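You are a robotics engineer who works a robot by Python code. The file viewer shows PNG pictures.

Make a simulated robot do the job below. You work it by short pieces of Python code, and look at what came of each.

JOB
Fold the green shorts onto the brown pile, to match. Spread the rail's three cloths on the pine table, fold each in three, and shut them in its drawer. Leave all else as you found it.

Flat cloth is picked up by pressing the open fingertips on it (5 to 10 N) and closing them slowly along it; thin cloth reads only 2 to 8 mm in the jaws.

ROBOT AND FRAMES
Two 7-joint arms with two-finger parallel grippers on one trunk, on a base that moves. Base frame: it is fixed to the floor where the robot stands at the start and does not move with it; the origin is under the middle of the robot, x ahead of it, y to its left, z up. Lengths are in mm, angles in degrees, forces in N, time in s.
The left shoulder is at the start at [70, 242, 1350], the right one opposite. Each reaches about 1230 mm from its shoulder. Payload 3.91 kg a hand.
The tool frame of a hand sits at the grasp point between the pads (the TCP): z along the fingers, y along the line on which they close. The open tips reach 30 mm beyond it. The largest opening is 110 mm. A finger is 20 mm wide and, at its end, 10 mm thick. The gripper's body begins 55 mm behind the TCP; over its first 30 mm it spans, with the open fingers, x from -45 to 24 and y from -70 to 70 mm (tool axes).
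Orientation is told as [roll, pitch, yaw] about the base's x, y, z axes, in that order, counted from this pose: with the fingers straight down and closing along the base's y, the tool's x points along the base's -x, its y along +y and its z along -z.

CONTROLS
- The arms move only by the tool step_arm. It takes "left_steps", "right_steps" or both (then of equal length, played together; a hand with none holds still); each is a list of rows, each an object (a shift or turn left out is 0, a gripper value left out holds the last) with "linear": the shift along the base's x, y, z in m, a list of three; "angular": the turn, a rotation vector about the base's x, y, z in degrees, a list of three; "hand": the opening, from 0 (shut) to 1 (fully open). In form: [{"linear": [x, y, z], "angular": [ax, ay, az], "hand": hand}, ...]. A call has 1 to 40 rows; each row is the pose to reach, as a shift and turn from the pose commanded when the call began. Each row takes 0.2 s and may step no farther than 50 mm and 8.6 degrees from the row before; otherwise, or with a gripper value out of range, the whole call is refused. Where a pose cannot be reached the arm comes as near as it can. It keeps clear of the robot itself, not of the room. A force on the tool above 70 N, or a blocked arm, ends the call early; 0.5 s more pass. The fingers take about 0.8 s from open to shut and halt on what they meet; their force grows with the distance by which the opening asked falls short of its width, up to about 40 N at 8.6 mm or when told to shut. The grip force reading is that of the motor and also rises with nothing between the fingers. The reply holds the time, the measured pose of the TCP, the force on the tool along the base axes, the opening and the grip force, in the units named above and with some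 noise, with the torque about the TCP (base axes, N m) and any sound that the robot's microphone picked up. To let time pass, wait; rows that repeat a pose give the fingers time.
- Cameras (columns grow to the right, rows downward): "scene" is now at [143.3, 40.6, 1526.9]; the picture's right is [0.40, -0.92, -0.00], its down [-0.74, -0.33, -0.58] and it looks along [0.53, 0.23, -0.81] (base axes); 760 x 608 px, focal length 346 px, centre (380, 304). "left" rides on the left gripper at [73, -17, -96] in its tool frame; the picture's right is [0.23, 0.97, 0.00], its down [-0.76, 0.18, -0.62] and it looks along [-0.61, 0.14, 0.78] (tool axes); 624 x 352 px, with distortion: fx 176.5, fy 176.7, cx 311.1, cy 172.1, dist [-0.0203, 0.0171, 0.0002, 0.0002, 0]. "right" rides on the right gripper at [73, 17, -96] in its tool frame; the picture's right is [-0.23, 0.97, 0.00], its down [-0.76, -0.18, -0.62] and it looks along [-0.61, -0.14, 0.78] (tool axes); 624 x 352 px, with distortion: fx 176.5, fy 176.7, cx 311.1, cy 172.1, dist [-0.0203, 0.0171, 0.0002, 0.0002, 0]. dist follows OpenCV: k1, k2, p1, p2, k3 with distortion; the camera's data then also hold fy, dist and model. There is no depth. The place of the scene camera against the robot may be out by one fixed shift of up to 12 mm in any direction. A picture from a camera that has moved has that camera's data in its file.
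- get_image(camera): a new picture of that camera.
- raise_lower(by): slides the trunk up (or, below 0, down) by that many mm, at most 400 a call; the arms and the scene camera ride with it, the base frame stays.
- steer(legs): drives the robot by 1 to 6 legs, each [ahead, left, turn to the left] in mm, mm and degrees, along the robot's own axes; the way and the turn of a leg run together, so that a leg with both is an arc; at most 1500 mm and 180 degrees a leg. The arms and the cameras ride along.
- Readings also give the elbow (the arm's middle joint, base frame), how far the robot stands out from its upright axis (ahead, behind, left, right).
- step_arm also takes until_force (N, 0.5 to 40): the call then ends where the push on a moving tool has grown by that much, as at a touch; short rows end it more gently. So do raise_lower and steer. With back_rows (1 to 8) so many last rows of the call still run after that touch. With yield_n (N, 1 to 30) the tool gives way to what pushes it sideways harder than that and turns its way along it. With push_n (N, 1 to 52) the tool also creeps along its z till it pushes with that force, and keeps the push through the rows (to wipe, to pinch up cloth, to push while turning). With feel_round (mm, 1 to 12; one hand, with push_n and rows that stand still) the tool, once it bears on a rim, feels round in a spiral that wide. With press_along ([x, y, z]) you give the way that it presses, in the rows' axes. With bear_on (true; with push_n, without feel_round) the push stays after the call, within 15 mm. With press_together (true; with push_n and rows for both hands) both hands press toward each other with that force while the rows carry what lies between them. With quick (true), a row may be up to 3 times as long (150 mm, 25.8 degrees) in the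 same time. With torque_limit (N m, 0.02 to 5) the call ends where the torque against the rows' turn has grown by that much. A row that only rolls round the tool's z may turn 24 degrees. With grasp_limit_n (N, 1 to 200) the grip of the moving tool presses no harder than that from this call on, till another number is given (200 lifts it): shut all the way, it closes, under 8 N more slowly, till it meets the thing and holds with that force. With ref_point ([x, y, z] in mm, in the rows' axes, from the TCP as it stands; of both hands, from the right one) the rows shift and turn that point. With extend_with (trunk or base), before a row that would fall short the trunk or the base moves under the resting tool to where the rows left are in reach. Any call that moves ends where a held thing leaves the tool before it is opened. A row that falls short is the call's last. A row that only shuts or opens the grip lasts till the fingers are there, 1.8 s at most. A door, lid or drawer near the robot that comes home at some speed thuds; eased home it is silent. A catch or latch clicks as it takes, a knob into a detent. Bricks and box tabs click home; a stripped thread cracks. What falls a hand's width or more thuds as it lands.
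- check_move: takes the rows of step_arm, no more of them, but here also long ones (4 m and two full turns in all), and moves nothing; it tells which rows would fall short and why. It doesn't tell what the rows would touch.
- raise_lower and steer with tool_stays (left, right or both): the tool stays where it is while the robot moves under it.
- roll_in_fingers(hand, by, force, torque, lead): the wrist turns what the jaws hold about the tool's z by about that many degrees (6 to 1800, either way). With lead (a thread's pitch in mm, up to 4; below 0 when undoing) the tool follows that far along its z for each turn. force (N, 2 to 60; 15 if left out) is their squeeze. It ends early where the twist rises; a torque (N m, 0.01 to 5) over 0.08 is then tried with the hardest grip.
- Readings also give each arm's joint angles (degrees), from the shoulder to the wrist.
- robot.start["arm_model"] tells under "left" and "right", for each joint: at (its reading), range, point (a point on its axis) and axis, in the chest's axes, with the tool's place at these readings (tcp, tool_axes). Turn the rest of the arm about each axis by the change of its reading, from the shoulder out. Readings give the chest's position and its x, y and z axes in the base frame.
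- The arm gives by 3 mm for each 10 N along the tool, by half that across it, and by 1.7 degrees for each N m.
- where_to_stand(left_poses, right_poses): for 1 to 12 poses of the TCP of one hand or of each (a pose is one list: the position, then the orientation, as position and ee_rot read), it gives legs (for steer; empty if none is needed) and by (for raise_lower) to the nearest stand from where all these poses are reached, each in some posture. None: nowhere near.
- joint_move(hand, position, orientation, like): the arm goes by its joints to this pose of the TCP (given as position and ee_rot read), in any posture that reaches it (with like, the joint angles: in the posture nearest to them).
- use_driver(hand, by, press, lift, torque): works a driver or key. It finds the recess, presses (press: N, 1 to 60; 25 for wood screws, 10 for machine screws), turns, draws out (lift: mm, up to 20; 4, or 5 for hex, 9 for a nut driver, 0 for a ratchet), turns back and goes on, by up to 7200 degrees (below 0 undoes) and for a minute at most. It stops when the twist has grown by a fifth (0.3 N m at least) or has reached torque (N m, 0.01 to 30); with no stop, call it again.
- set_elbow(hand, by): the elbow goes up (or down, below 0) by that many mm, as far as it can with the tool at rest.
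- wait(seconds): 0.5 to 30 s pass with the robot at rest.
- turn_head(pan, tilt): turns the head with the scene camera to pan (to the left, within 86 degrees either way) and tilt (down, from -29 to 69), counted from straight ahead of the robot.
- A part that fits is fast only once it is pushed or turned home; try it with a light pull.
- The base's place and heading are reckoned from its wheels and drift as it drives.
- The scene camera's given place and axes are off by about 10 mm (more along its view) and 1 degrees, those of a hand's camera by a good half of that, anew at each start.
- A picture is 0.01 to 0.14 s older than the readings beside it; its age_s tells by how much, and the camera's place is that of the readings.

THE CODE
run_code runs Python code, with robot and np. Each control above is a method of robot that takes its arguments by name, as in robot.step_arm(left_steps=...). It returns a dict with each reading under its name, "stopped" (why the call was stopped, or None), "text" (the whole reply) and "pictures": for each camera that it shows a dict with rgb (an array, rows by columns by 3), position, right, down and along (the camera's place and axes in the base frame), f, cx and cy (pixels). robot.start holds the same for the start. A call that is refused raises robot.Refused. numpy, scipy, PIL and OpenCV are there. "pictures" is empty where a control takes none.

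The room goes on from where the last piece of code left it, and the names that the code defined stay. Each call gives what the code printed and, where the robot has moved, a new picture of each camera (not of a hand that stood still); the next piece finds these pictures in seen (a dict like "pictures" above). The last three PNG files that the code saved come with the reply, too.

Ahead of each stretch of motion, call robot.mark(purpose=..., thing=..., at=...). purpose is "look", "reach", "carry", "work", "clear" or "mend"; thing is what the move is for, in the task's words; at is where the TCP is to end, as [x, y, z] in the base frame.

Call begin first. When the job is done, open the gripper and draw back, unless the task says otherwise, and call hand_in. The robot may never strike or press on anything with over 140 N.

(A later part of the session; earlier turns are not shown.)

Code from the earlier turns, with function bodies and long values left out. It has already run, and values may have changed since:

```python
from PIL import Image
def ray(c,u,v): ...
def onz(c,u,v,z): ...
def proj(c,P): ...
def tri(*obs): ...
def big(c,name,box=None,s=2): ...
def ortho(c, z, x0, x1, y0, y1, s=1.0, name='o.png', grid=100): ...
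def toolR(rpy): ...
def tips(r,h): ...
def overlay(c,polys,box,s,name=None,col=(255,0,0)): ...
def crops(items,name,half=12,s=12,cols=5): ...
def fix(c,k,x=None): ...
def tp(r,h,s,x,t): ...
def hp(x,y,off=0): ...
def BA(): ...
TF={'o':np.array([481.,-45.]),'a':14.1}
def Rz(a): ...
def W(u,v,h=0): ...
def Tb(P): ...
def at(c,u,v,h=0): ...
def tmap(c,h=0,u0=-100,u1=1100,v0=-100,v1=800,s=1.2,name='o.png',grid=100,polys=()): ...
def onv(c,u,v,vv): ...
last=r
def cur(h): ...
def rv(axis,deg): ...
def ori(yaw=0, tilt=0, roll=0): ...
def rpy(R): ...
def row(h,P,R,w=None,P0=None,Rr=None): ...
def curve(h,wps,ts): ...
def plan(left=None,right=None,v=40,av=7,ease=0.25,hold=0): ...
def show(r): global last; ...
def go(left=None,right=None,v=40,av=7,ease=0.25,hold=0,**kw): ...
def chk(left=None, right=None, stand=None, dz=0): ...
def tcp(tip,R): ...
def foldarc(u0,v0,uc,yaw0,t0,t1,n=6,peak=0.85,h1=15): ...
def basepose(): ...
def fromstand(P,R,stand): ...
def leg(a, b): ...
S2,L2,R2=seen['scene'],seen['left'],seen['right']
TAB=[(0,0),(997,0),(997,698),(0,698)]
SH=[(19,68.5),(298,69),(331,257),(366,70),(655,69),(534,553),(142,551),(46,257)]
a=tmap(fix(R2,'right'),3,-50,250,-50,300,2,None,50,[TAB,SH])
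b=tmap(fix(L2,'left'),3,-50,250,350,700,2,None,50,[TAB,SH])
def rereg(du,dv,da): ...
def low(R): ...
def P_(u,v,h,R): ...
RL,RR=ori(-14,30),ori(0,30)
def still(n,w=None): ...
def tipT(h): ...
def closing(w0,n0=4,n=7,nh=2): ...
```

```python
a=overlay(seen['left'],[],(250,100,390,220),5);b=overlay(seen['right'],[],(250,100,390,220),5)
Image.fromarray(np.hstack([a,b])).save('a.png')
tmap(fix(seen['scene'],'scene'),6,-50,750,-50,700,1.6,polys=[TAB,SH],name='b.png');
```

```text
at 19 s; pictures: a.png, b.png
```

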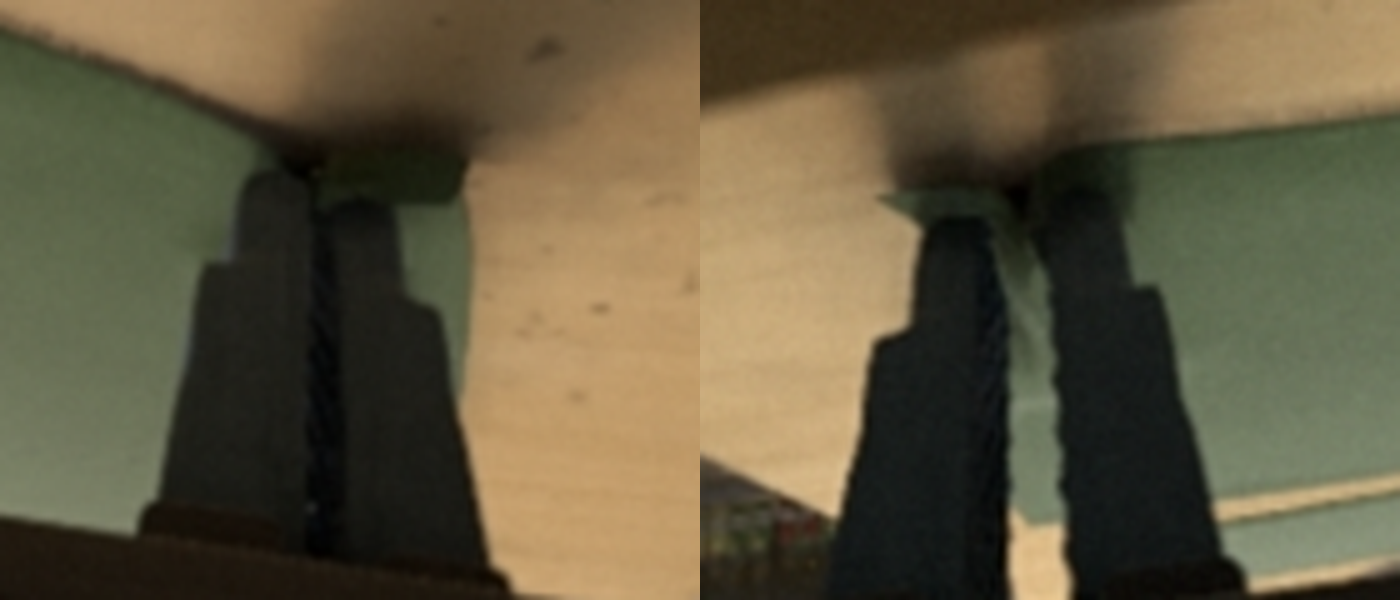

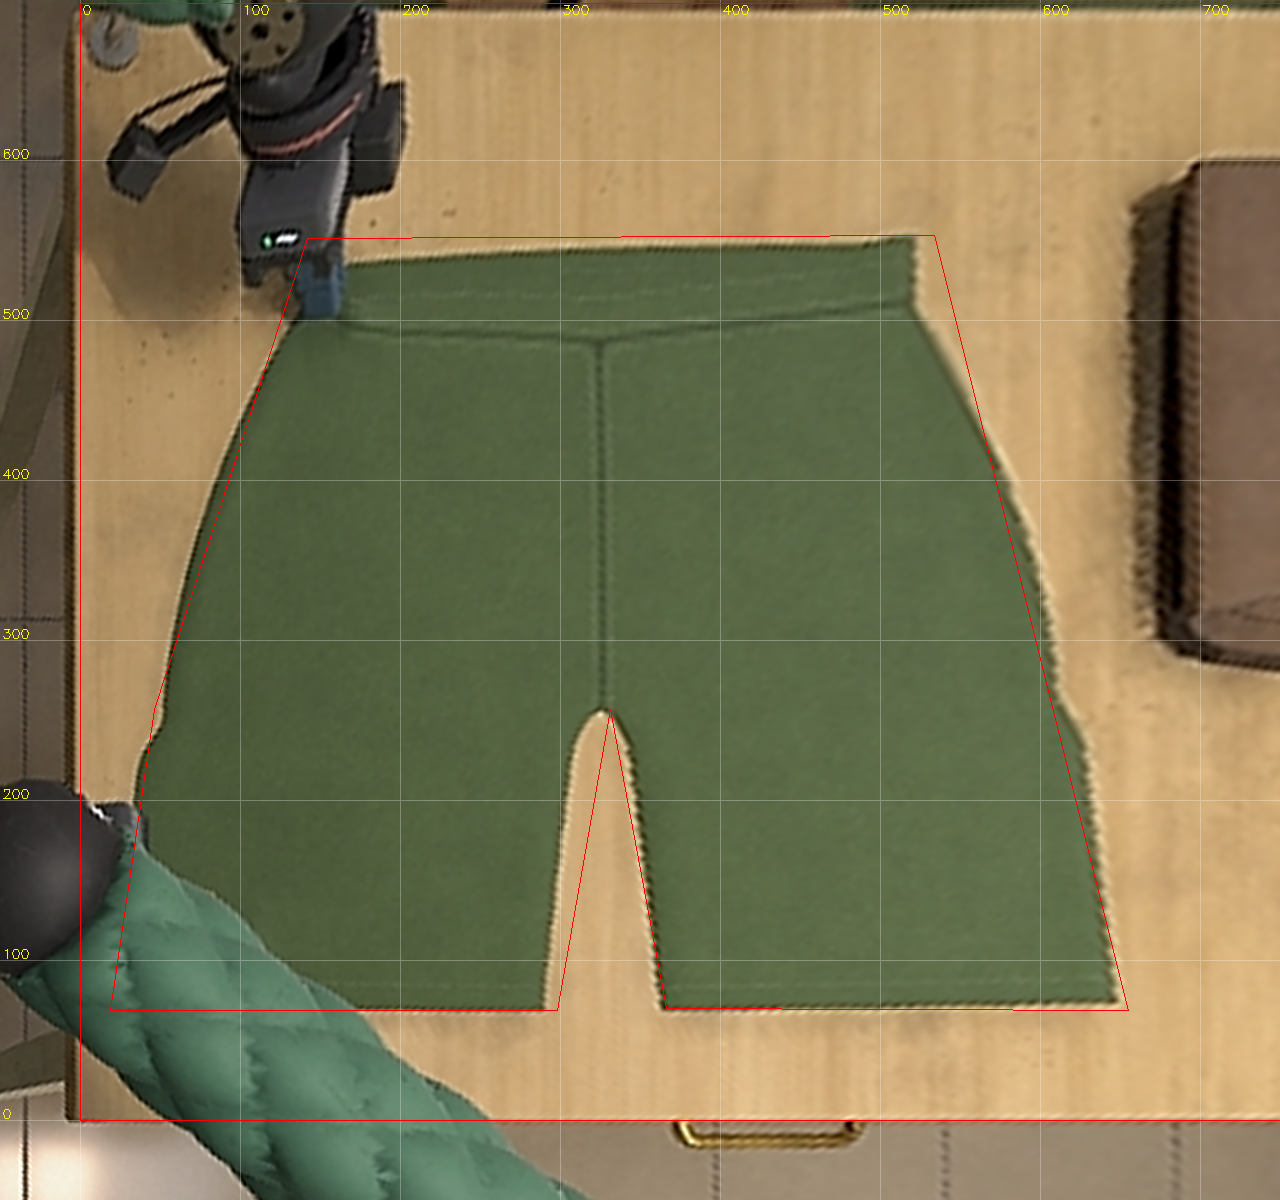

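```python
def arcpose(h,a):
    u0,v0,y0={'left':(151,505,-14),'right':(39,106,0)}[h]
    uc=326;L=uc-u0;f=a/180
    s=np.sin(np.radians(a))
    R=ori(y0*(1-2*f),30-55*f)
    v=v0+(-1 if h=='left' else 1)*(7*min(1,a/30))*(1-0.6*max(0,(a-120)/60))
    return (P_(uc-L*np.cos(np.radians(a))*(1-0.015*f)+8*np.sin(np.radians(min(a*2,180))),v,6+0.85*L*s+14*f,R),R)
robot.mark(purpose="work",thing="green shorts",at=[float(x) for x in arcpose('right',180)[0]])
A=[15,32,50]
go(left=[arcpose('left',a) for a in A],right=[arcpose('right',a) for a in A],v=25)
```

```text
t 21.8 stopped: None
  left T [213.8 499.3 153.5] rot [  0.2 -14.6  -6.3] F [0.2, -0.6, 0.5] w 2.2 g 28.5 elb [-317.  634.  268.] q [ 15.  58. -21. 117.  56. -86.  13.]
  right T [143.1 112.9 226.2] rot [ -0.1 -14.5   0. ] F [-0.4, 0.3, -0.9] w 7.9 g 26.1 elb [ 338. -326.  418.] q [ 75.  21. -95. 130.  60. -99. 123.]
  base [189.3, -194.6, 29.6] chest z 1347.9 out [690.0, 270.0, 800.0, 480.0] ["left joints allow a turn about the tool's z of: [190.0, -190.0]", "right joints allow a turn about the tool's z of: [60.0, -310.0]"]
at 22 s; pictures: scene, right, left
```

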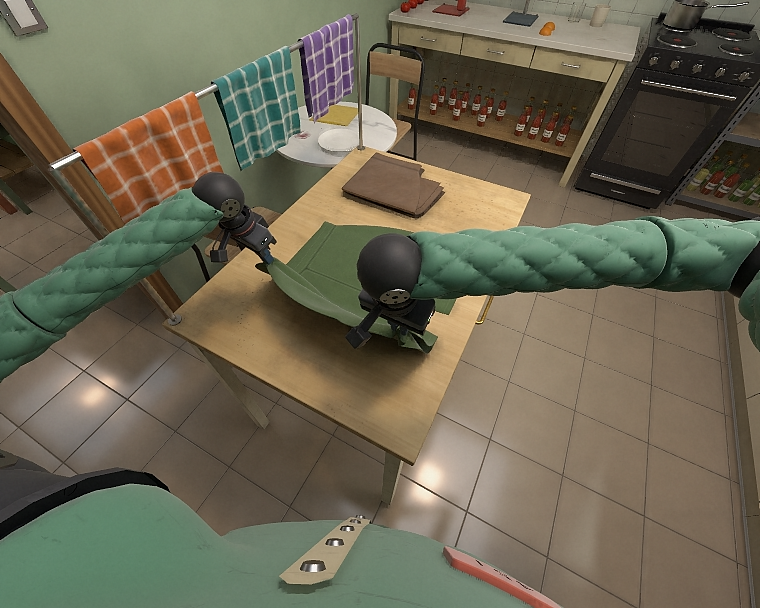

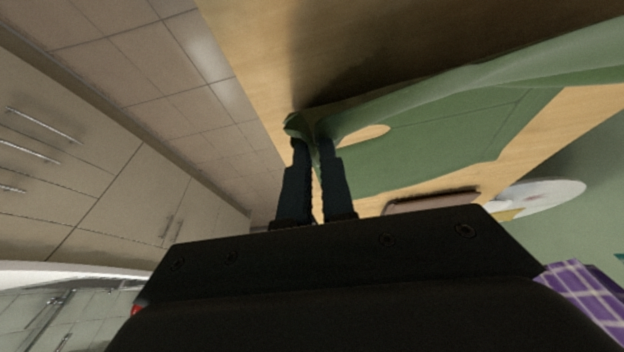

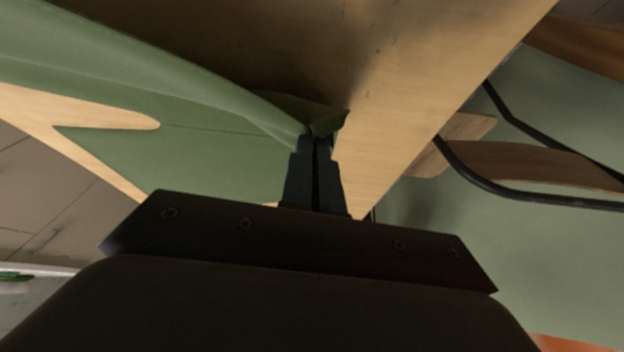

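```python
A=[70,90,110,130,148,165]
pl=plan([arcpose('left',a) for a in A+[180]],[arcpose('right',a) for a in A+[180]],v=35)
print(robot.check_move(**pl)['text'])
go(left=[arcpose('left',a) for a in A],right=[arcpose('right',a) for a in A],v=35)
print(tipT('left'),tipT('right'))
tmap(fix(robot.get_image(camera='scene')['pictures']['scene'],'scene'),6,150,850,-50,700,1.5,polys=[TAB,SH],name='b.png');
```

```text
every row is in reach
t 27.3 stopped: None
  left T [504.  503.4  86.8] rot [ 0.2 20.3 11.7] F [0.4, -0.5, -0.7] w 2.2 g 29.2 elb [ 57. 489. 311.] q [  58.   26.  -51.   51.   58. -108.   13.]
  right T [610.3 110.7 112.4] rot [-0.5 20.3 -0.4] F [-0.4, 0.2, 0.0] w 7.9 g 26.1 elb [ 330. -256.  394.] q [ 72.  14. -83.  50.  90. -93.  51.]
  base [189.3, -194.6, 29.6] chest z 1348.8 out [1070.0, 270.0, 550.0, 420.0] ["left joints allow a turn about the tool's z of: [180.0, -170.0]", "right joints allow a turn about the tool's z of: [120.0, -220.0]"]
[493.8 501.4  55.2] [599.8 110.5  80.8]
at 27 s; pictures: scene, right, left, b.png
```

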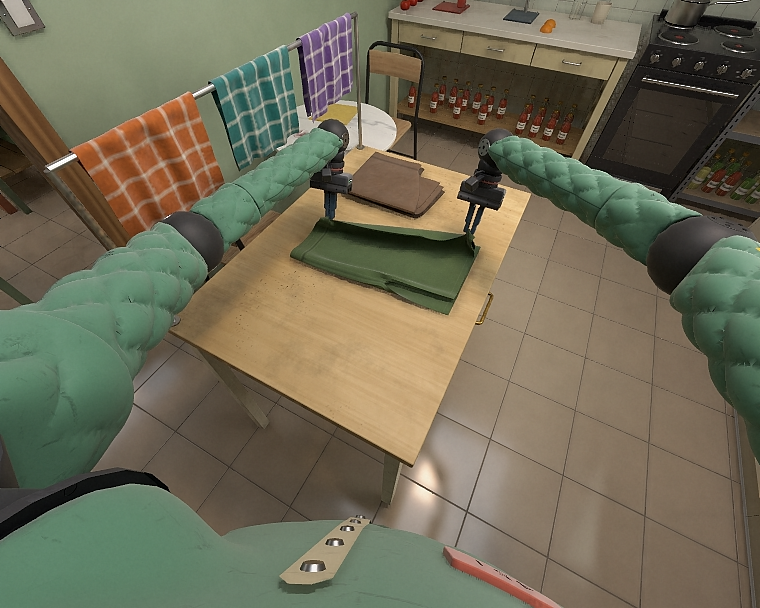

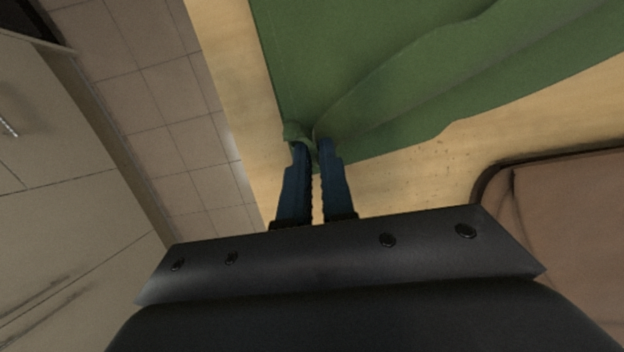

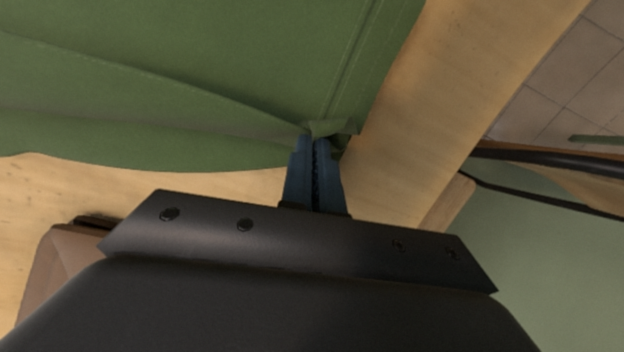

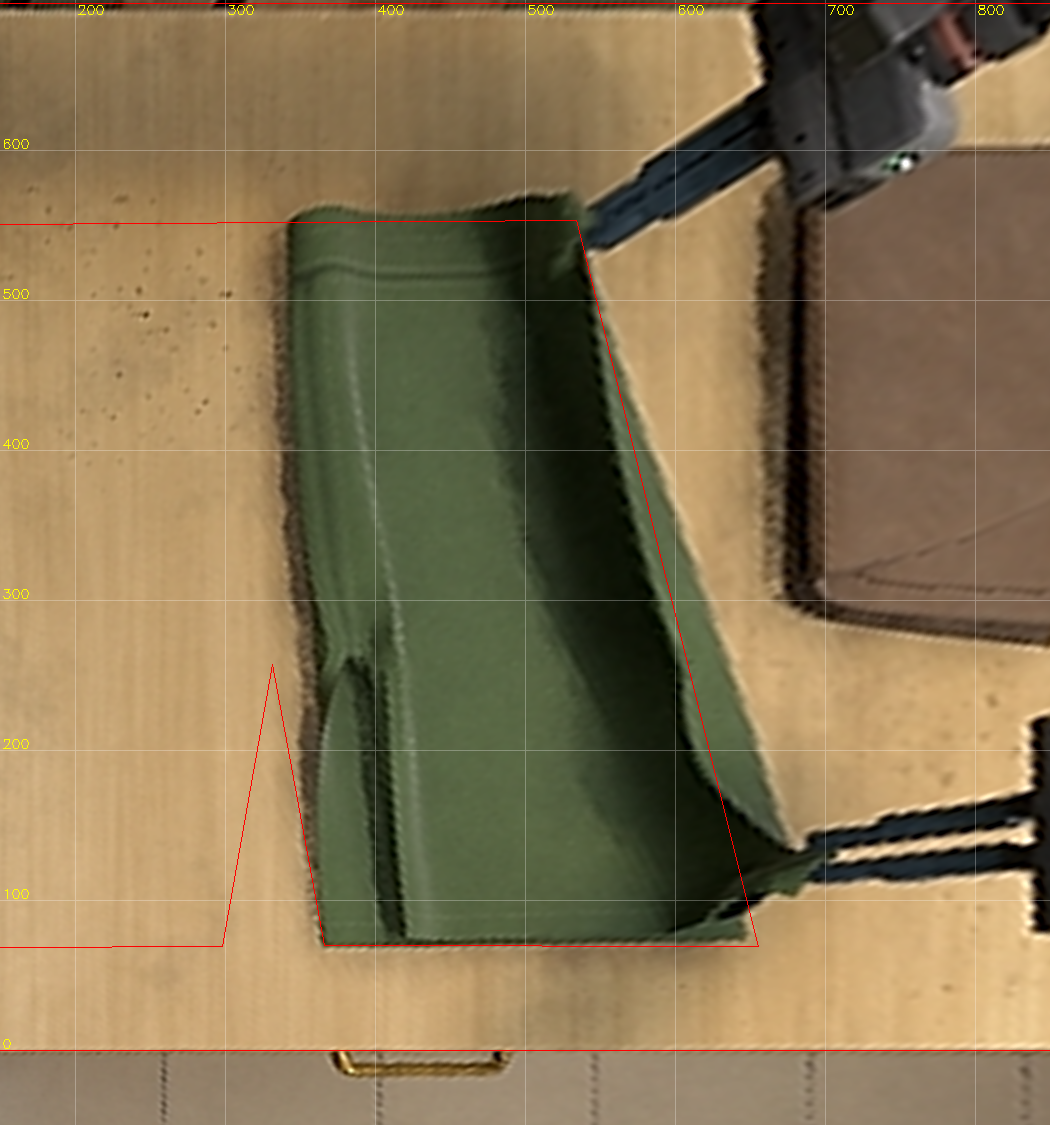

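```python
def avg(cam,n=4):
    ps=[robot.get_image(camera=cam)['pictures'][cam] for _ in range(n)]
    c=dict(ps[-1]);c['rgb']=np.mean([q['rgb'] for q in ps],0).round().astype(np.uint8);return fix(c,cam)
def bright(c,g=0.7):
    d=dict(c);d['rgb']=(255*(c['rgb']/255.)**g).astype(np.uint8);return d
c=avg('scene');big(bright(c),'a.png',(280,200,500,325),7)
a=tmap(bright(avg('right')),8,400,800,0,600,1.5,None,50,[SH]);b=tmap(bright(avg('left')),8,400,800,0,600,1.5,None,50,[SH])
Image.fromarray(np.hstack([a,b])).save('b.png')
```

```text
at 27 s; pictures: a.png, b.png
```

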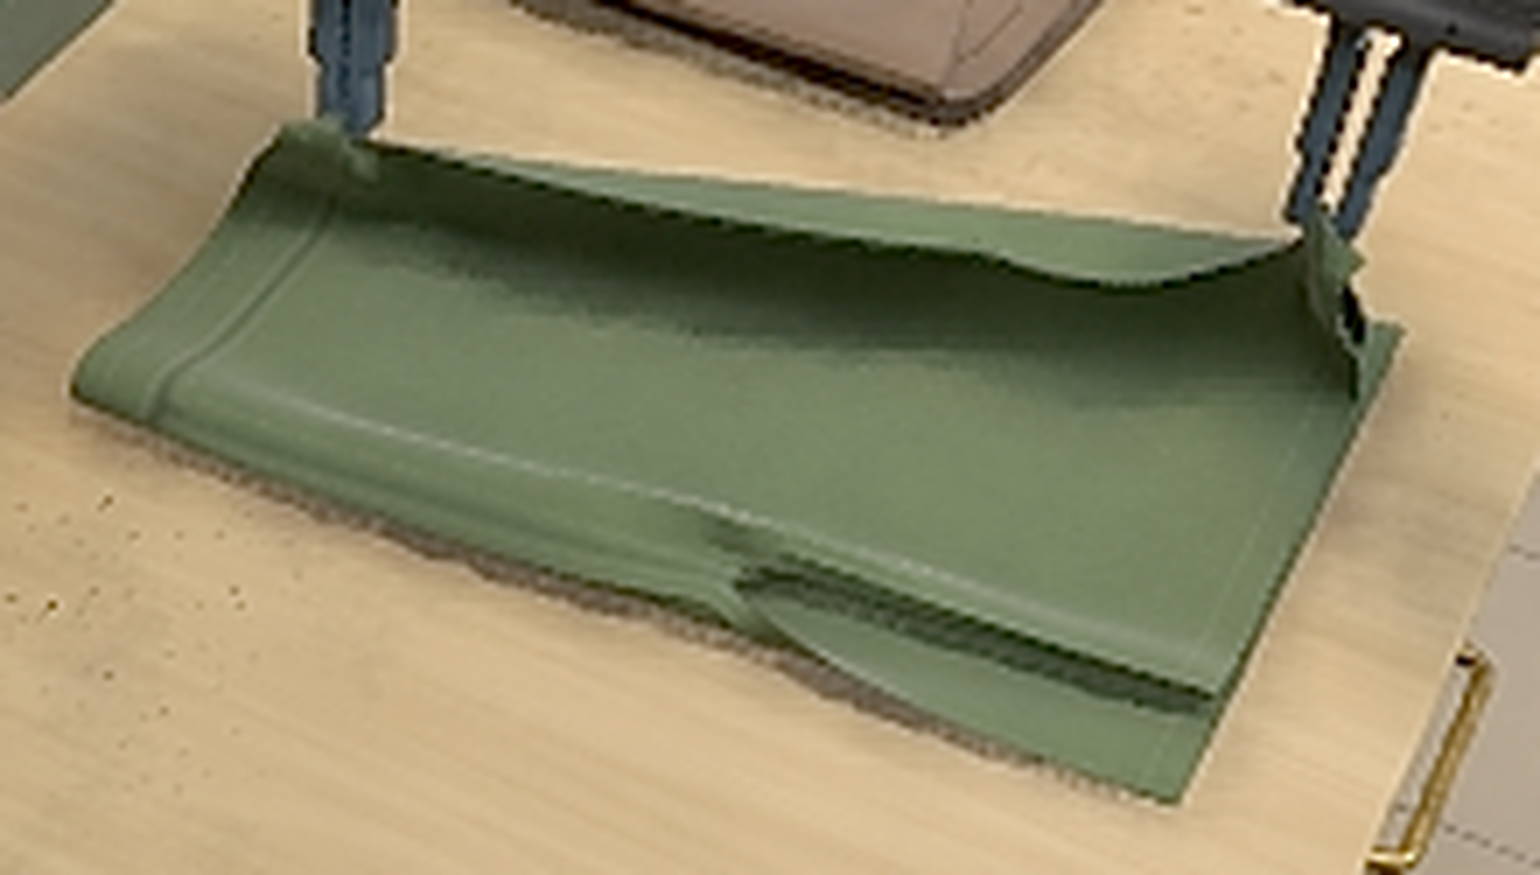

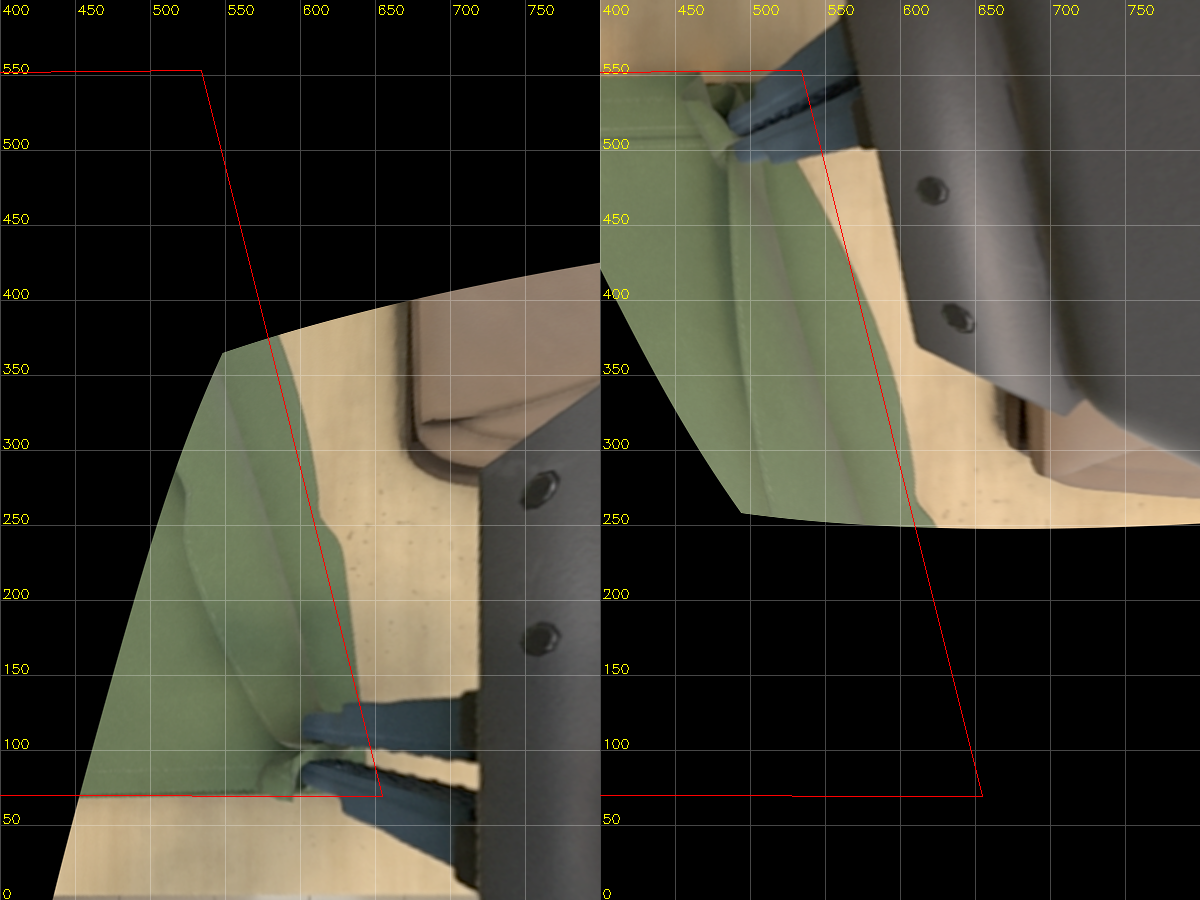

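```python
def LP(u,v,h,yaw,t): R=ori(yaw,t);return (P_(u,v,h,R),R)
robot.mark(purpose="mend",thing="green shorts",at=[float(x) for x in LP(608,108,25,0,-25)[0]])
go(left=[LP(435,500,105,6,-10),LP(368,498,146,2,0)],right=[LP(470,112,185,0,-10),LP(335,113,250,0,0)],v=35)
c=avg('scene',2);big(bright(c),'a.png',(260,160,500,325),5)
```

```text
t 30.2 stopped: None
  left T [366.5 499.  177.1] rot [-0.4  0.   2.1] F [-0.1, 0.0, -0.3] w 2.2 g 28.8 elb [-123.  612.  297.] q [  45.   47.  -44.   94.   61. -101.   20.]
  right T [334.2 112.6 280.2] rot [0.3 0.  0.4] F [0.0, 0.9, -1.3] w 7.9 g 26.5 elb [ 338. -394.  459.] q [ 79.  29. -85. 110.  80. -92.  95.]
  base [189.3, -194.6, 29.6] chest z 1348.7 out [870.0, 270.0, 720.0, 540.0] ["left joints allow a turn about the tool's z of: [190.0, -160.0]", "right joints allow a turn about the tool's z of: [80.0, -260.0]"]
at 32 s; pictures: scene, right, left, a.png
```

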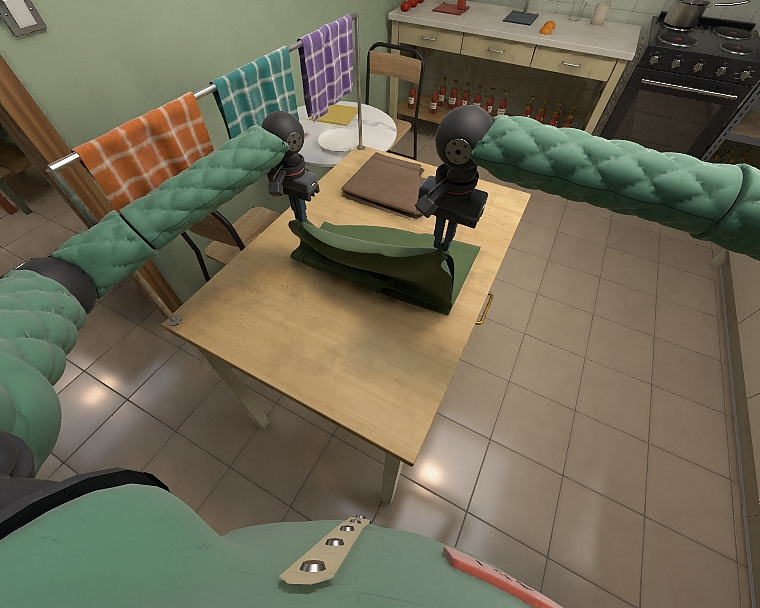

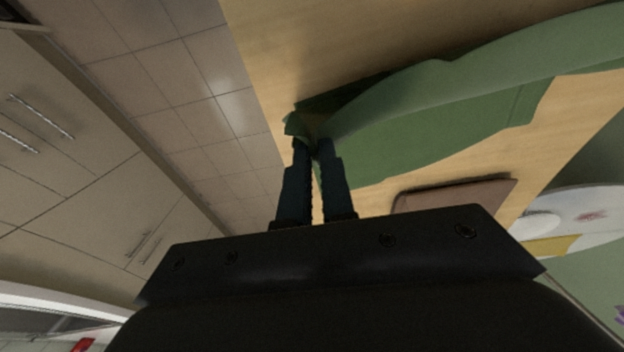

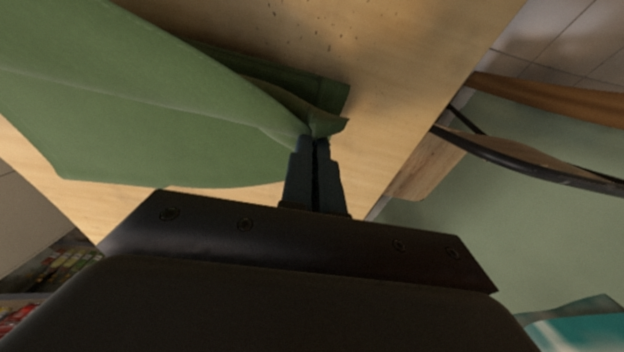

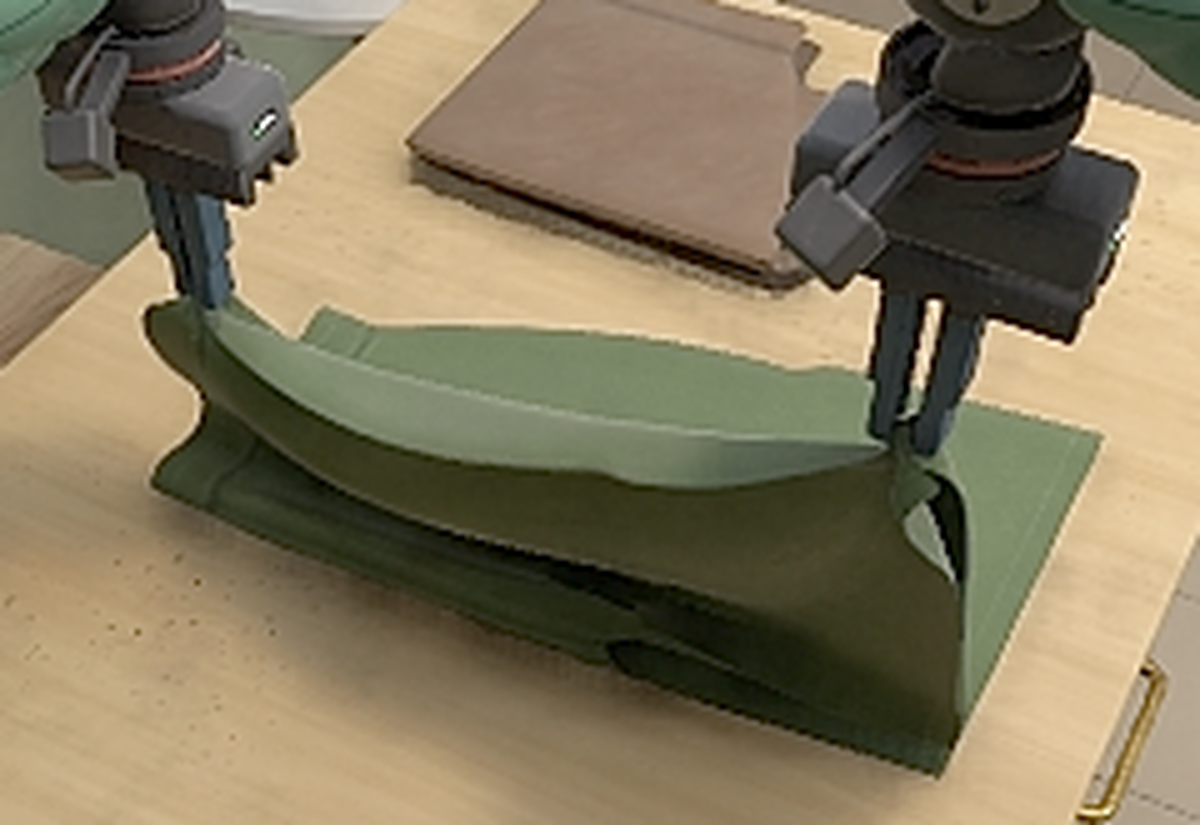

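```python
c=avg('scene',6);big(bright(c,0.5),'a.png',(370,260,470,325),12)
tmap(bright(c,0.5),8,250,550,0,400,3,'b.png',50,[SH]);
```

```text
at 32 s; pictures: a.png, b.png
```

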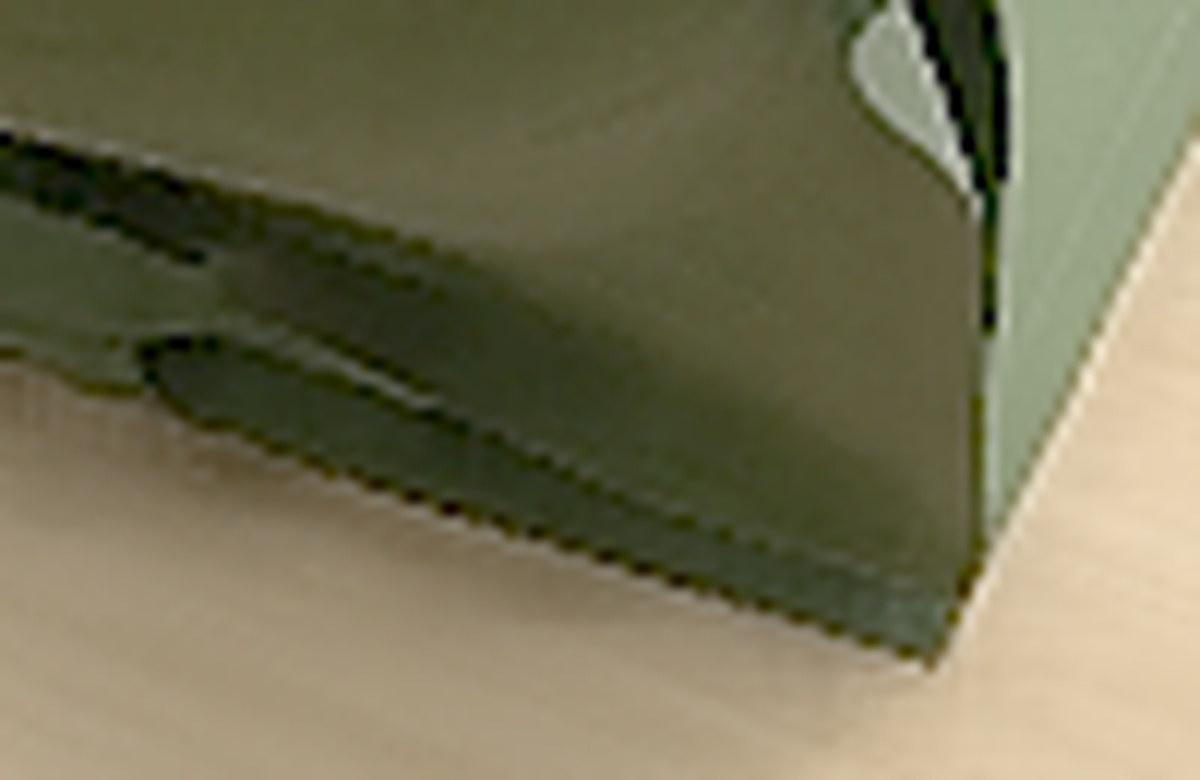

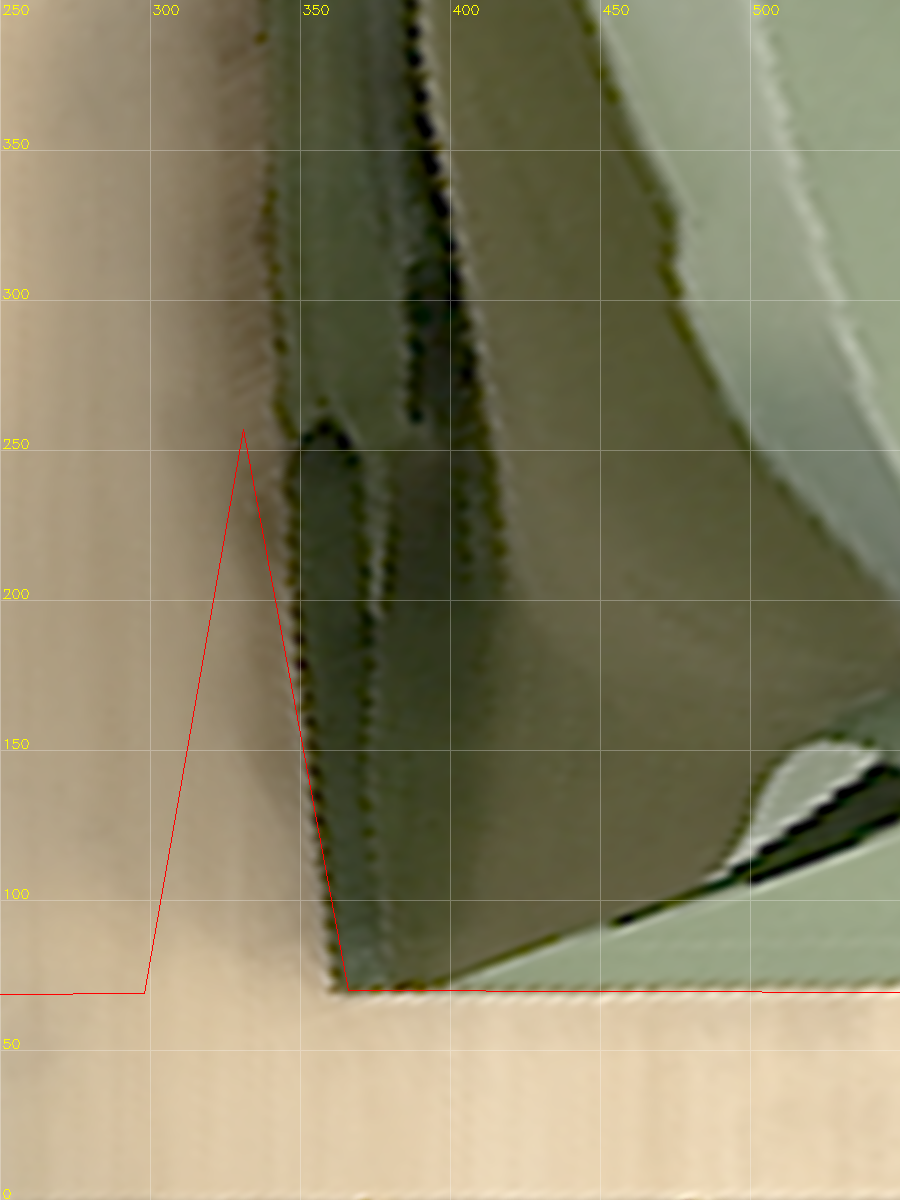

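```python
robot.mark(purpose="work",thing="green shorts",at=[float(x) for x in LP(612,107,22,0,-25)[0]])
go(left=[LP(398,500,116,5,-7),LP(445,502,72,9,-16),LP(494,504,24,14,-25)],right=[LP(420,111,195,0,-7),LP(520,108,108,0,-16),LP(612,105,22,0,-25)],v=32)
print(tipT('left'),tipT('right'))
c=avg('scene',3);big(bright(c),'a.png',(280,200,500,325),6)
```

```text
t 34.8 stopped: None
  left T [507.6 506.8  54.9] rot [ 0.2 24.9 13.8] F [0.8, -1.3, -0.5] w 2.2 g 28.5 elb [ 80. 462. 313.] q [  60.   23.  -52.   42.   58. -108.   11.]
  right T [625.7 104.4  53.9] rot [-0.1 25.5 -0.2] F [-1.0, 1.7, 0.3] w 3.6 g 8.4 elb [ 314. -198.  371.] q [ 70.   7. -84.  34.  92. -94.  41.]
  base [189.3, -194.6, 29.6] chest z 1348.6 out [1100.0, 270.0, 520.0, 360.0] ["left joints allow a turn about the tool's z of: [180.0, -170.0]", "right joints allow a turn about the tool's z of: [130.0, -200.0]"]
[495.3 503.9  23.5] [612.7 104.4  22.5]
at 36 s; pictures: scene, right, left, a.png
```

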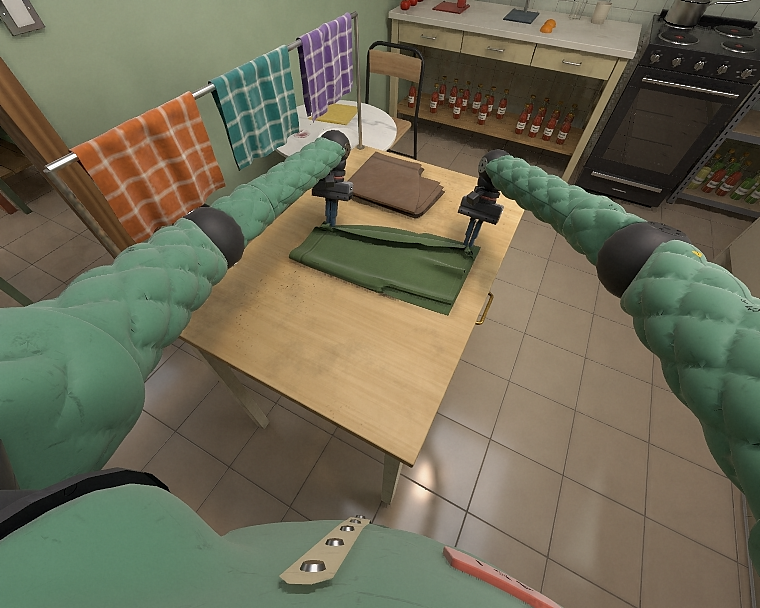

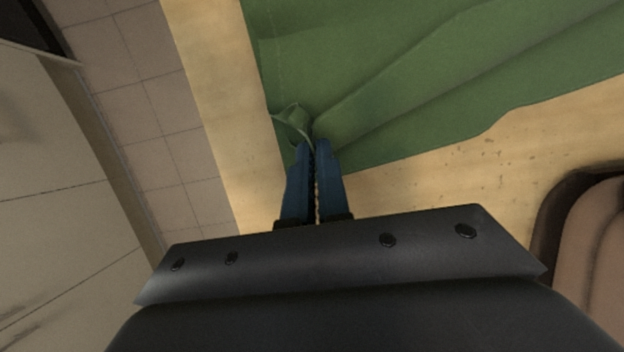

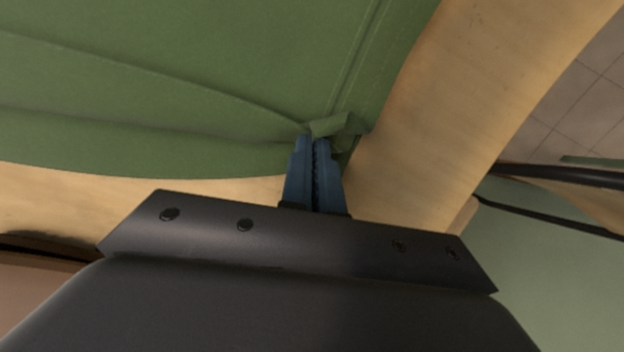

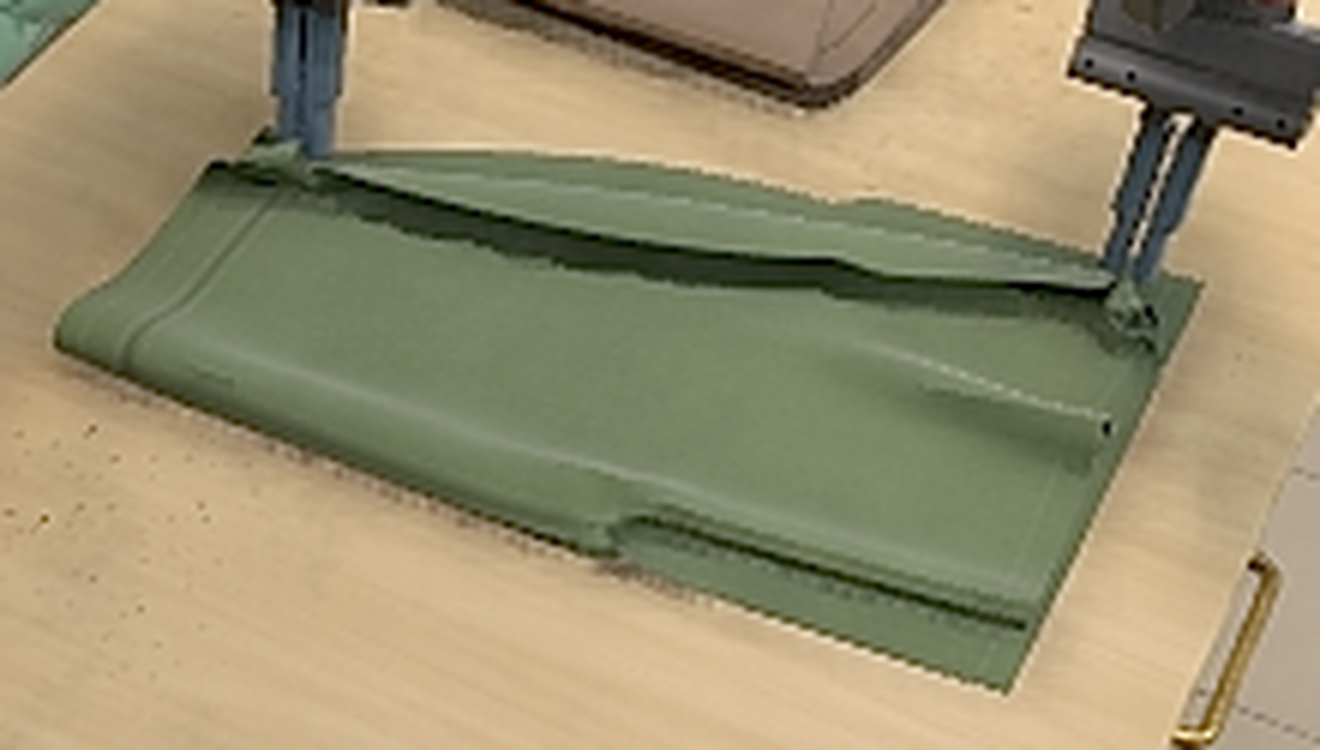

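```python
robot.mark(purpose="clear",thing="green shorts",at=[float(x) for x in LP(590,100,130,0,0)[0]])
go(left=[LP(497,503,26,14,-25)+(25,),LP(503,503,50,14,-22)+(45,),LP(480,470,130,10,0)+(55,)],right=[LP(615,104,24,0,-25)+(25,),LP(620,104,50,0,-22)+(45,),LP(590,100,130,0,0)+(55,)],v=16,av=6,ease=0.6)
c=avg('scene',3);big(bright(c),'a.png',(280,200,500,325),6)
tmap(bright(c),8,250,750,0,600,2,'b.png',50,[SH]);
```

```text
t 39.3 stopped: None
  left T [478.8 469.1 160.9] rot [-0.2  0.3 10.5] F [-0.3, 0.2, 0.1] w 53.6 g 0.1 elb [-21. 551. 295.] q [  52.   36.  -47.   78.   56. -100.   24.]
  right T [589.   99.3 159.9] rot [ 0.1 -0.3  0.1] F [0.1, 0.1, -0.4] w 53.6 g 0.1 elb [ 340. -342.  435.] q [ 76.  23. -89.  74.  79. -82.  66.]
  base [189.2, -194.6, 29.6] chest z 1349.5 out [980.0, 270.0, 640.0, 500.0] ["left joints allow a turn about the tool's z of: [200.0, -170.0]", "right joints allow a turn about the tool's z of: [110.0, -230.0]"]
at 39 s; pictures: scene, right, left, a.png, b.png
```

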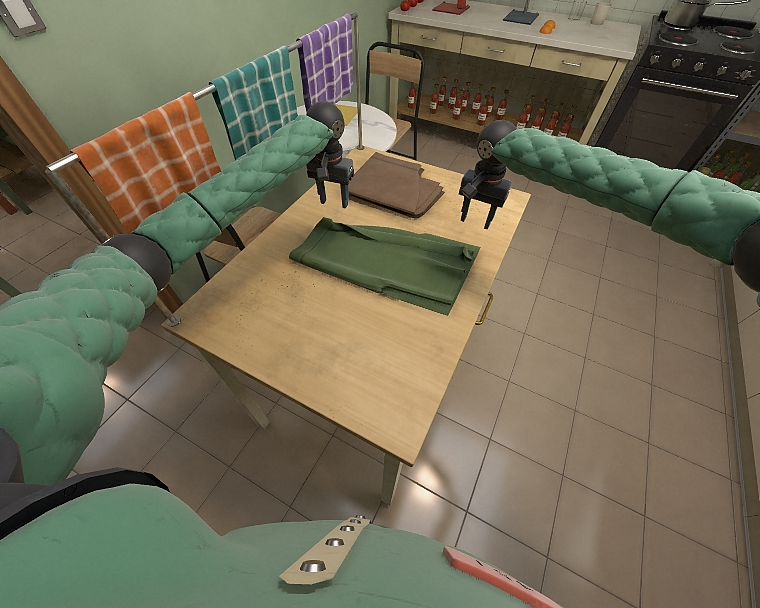

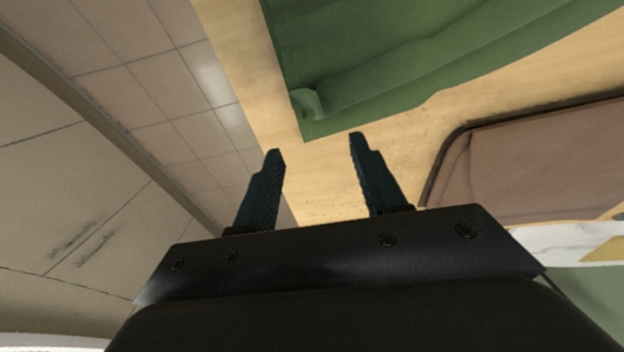

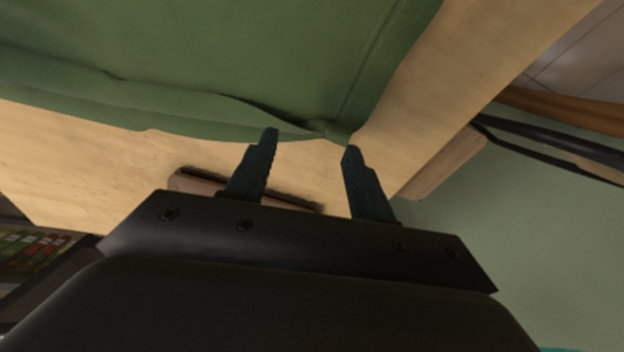

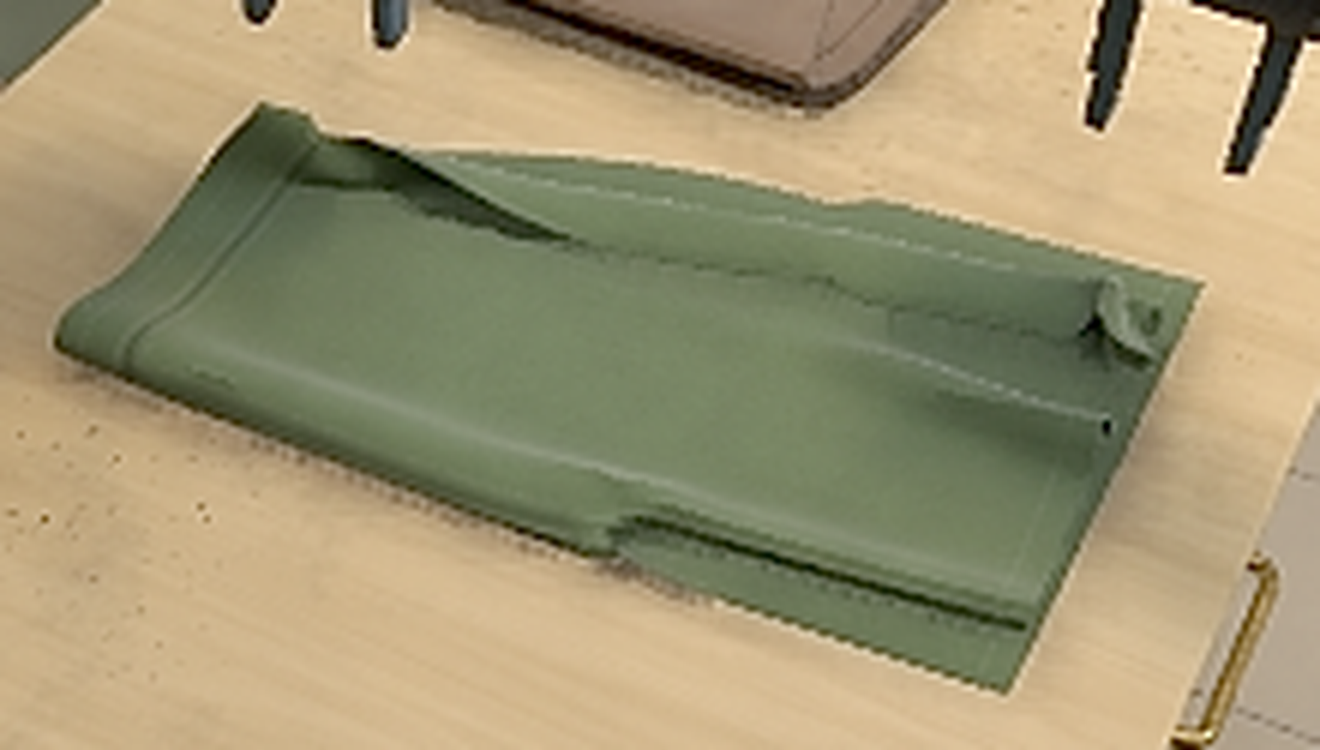

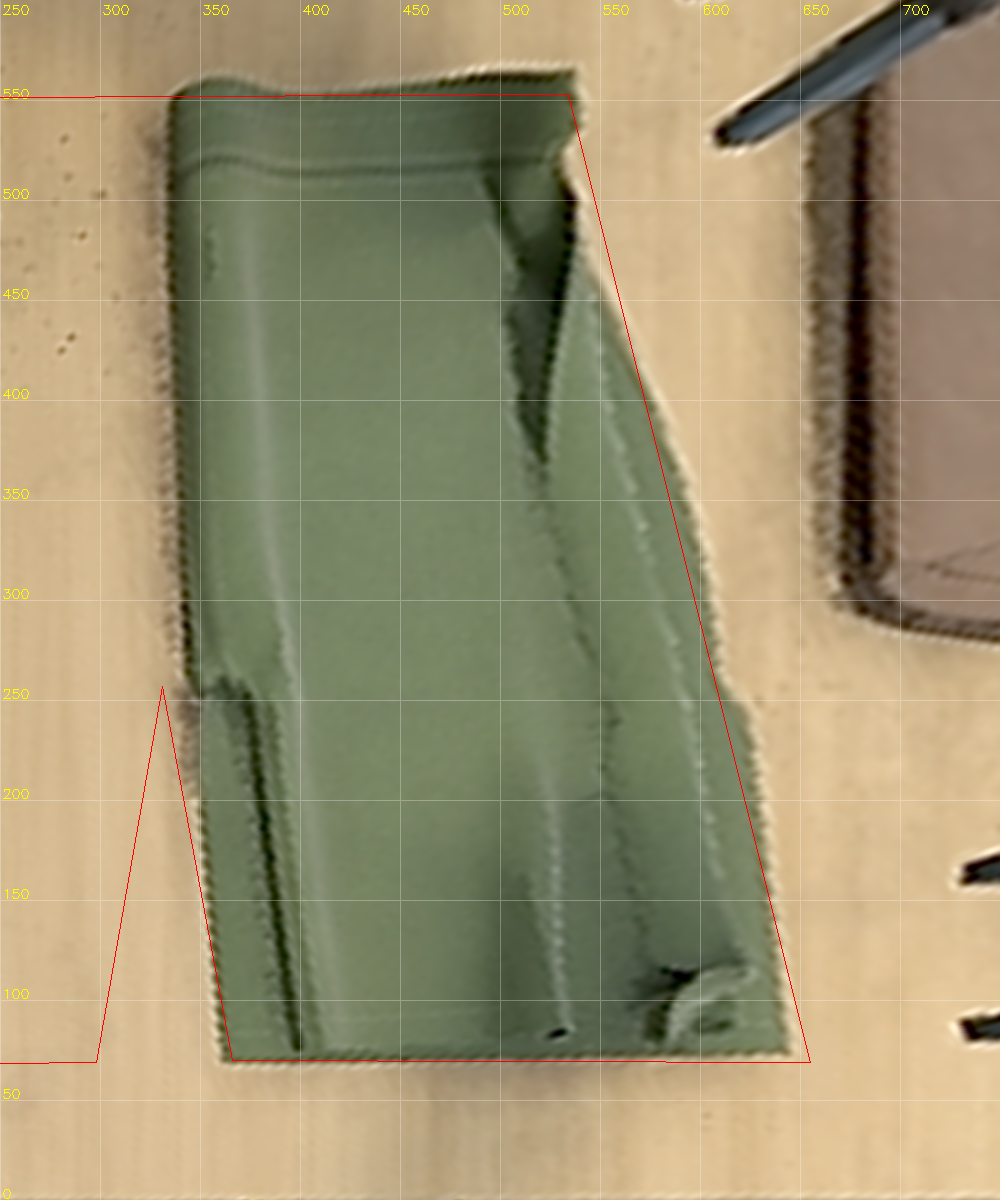

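```python
cl,cr=bright(avg('left')),bright(avg('right'))
a=tmap(cl,15,400,720,200,600,2,None,50);b=tmap(cr,15,400,720,30,430,2,None,50)
Image.fromarray(np.hstack([a,b])).save('b.png')
big(cl,'a.png',(60,20,460,170),3.5);big(cr,'c.png',(250,0,560,160),4.5)
```

```text
at 39 s; pictures: b.png, a.png, c.png
```

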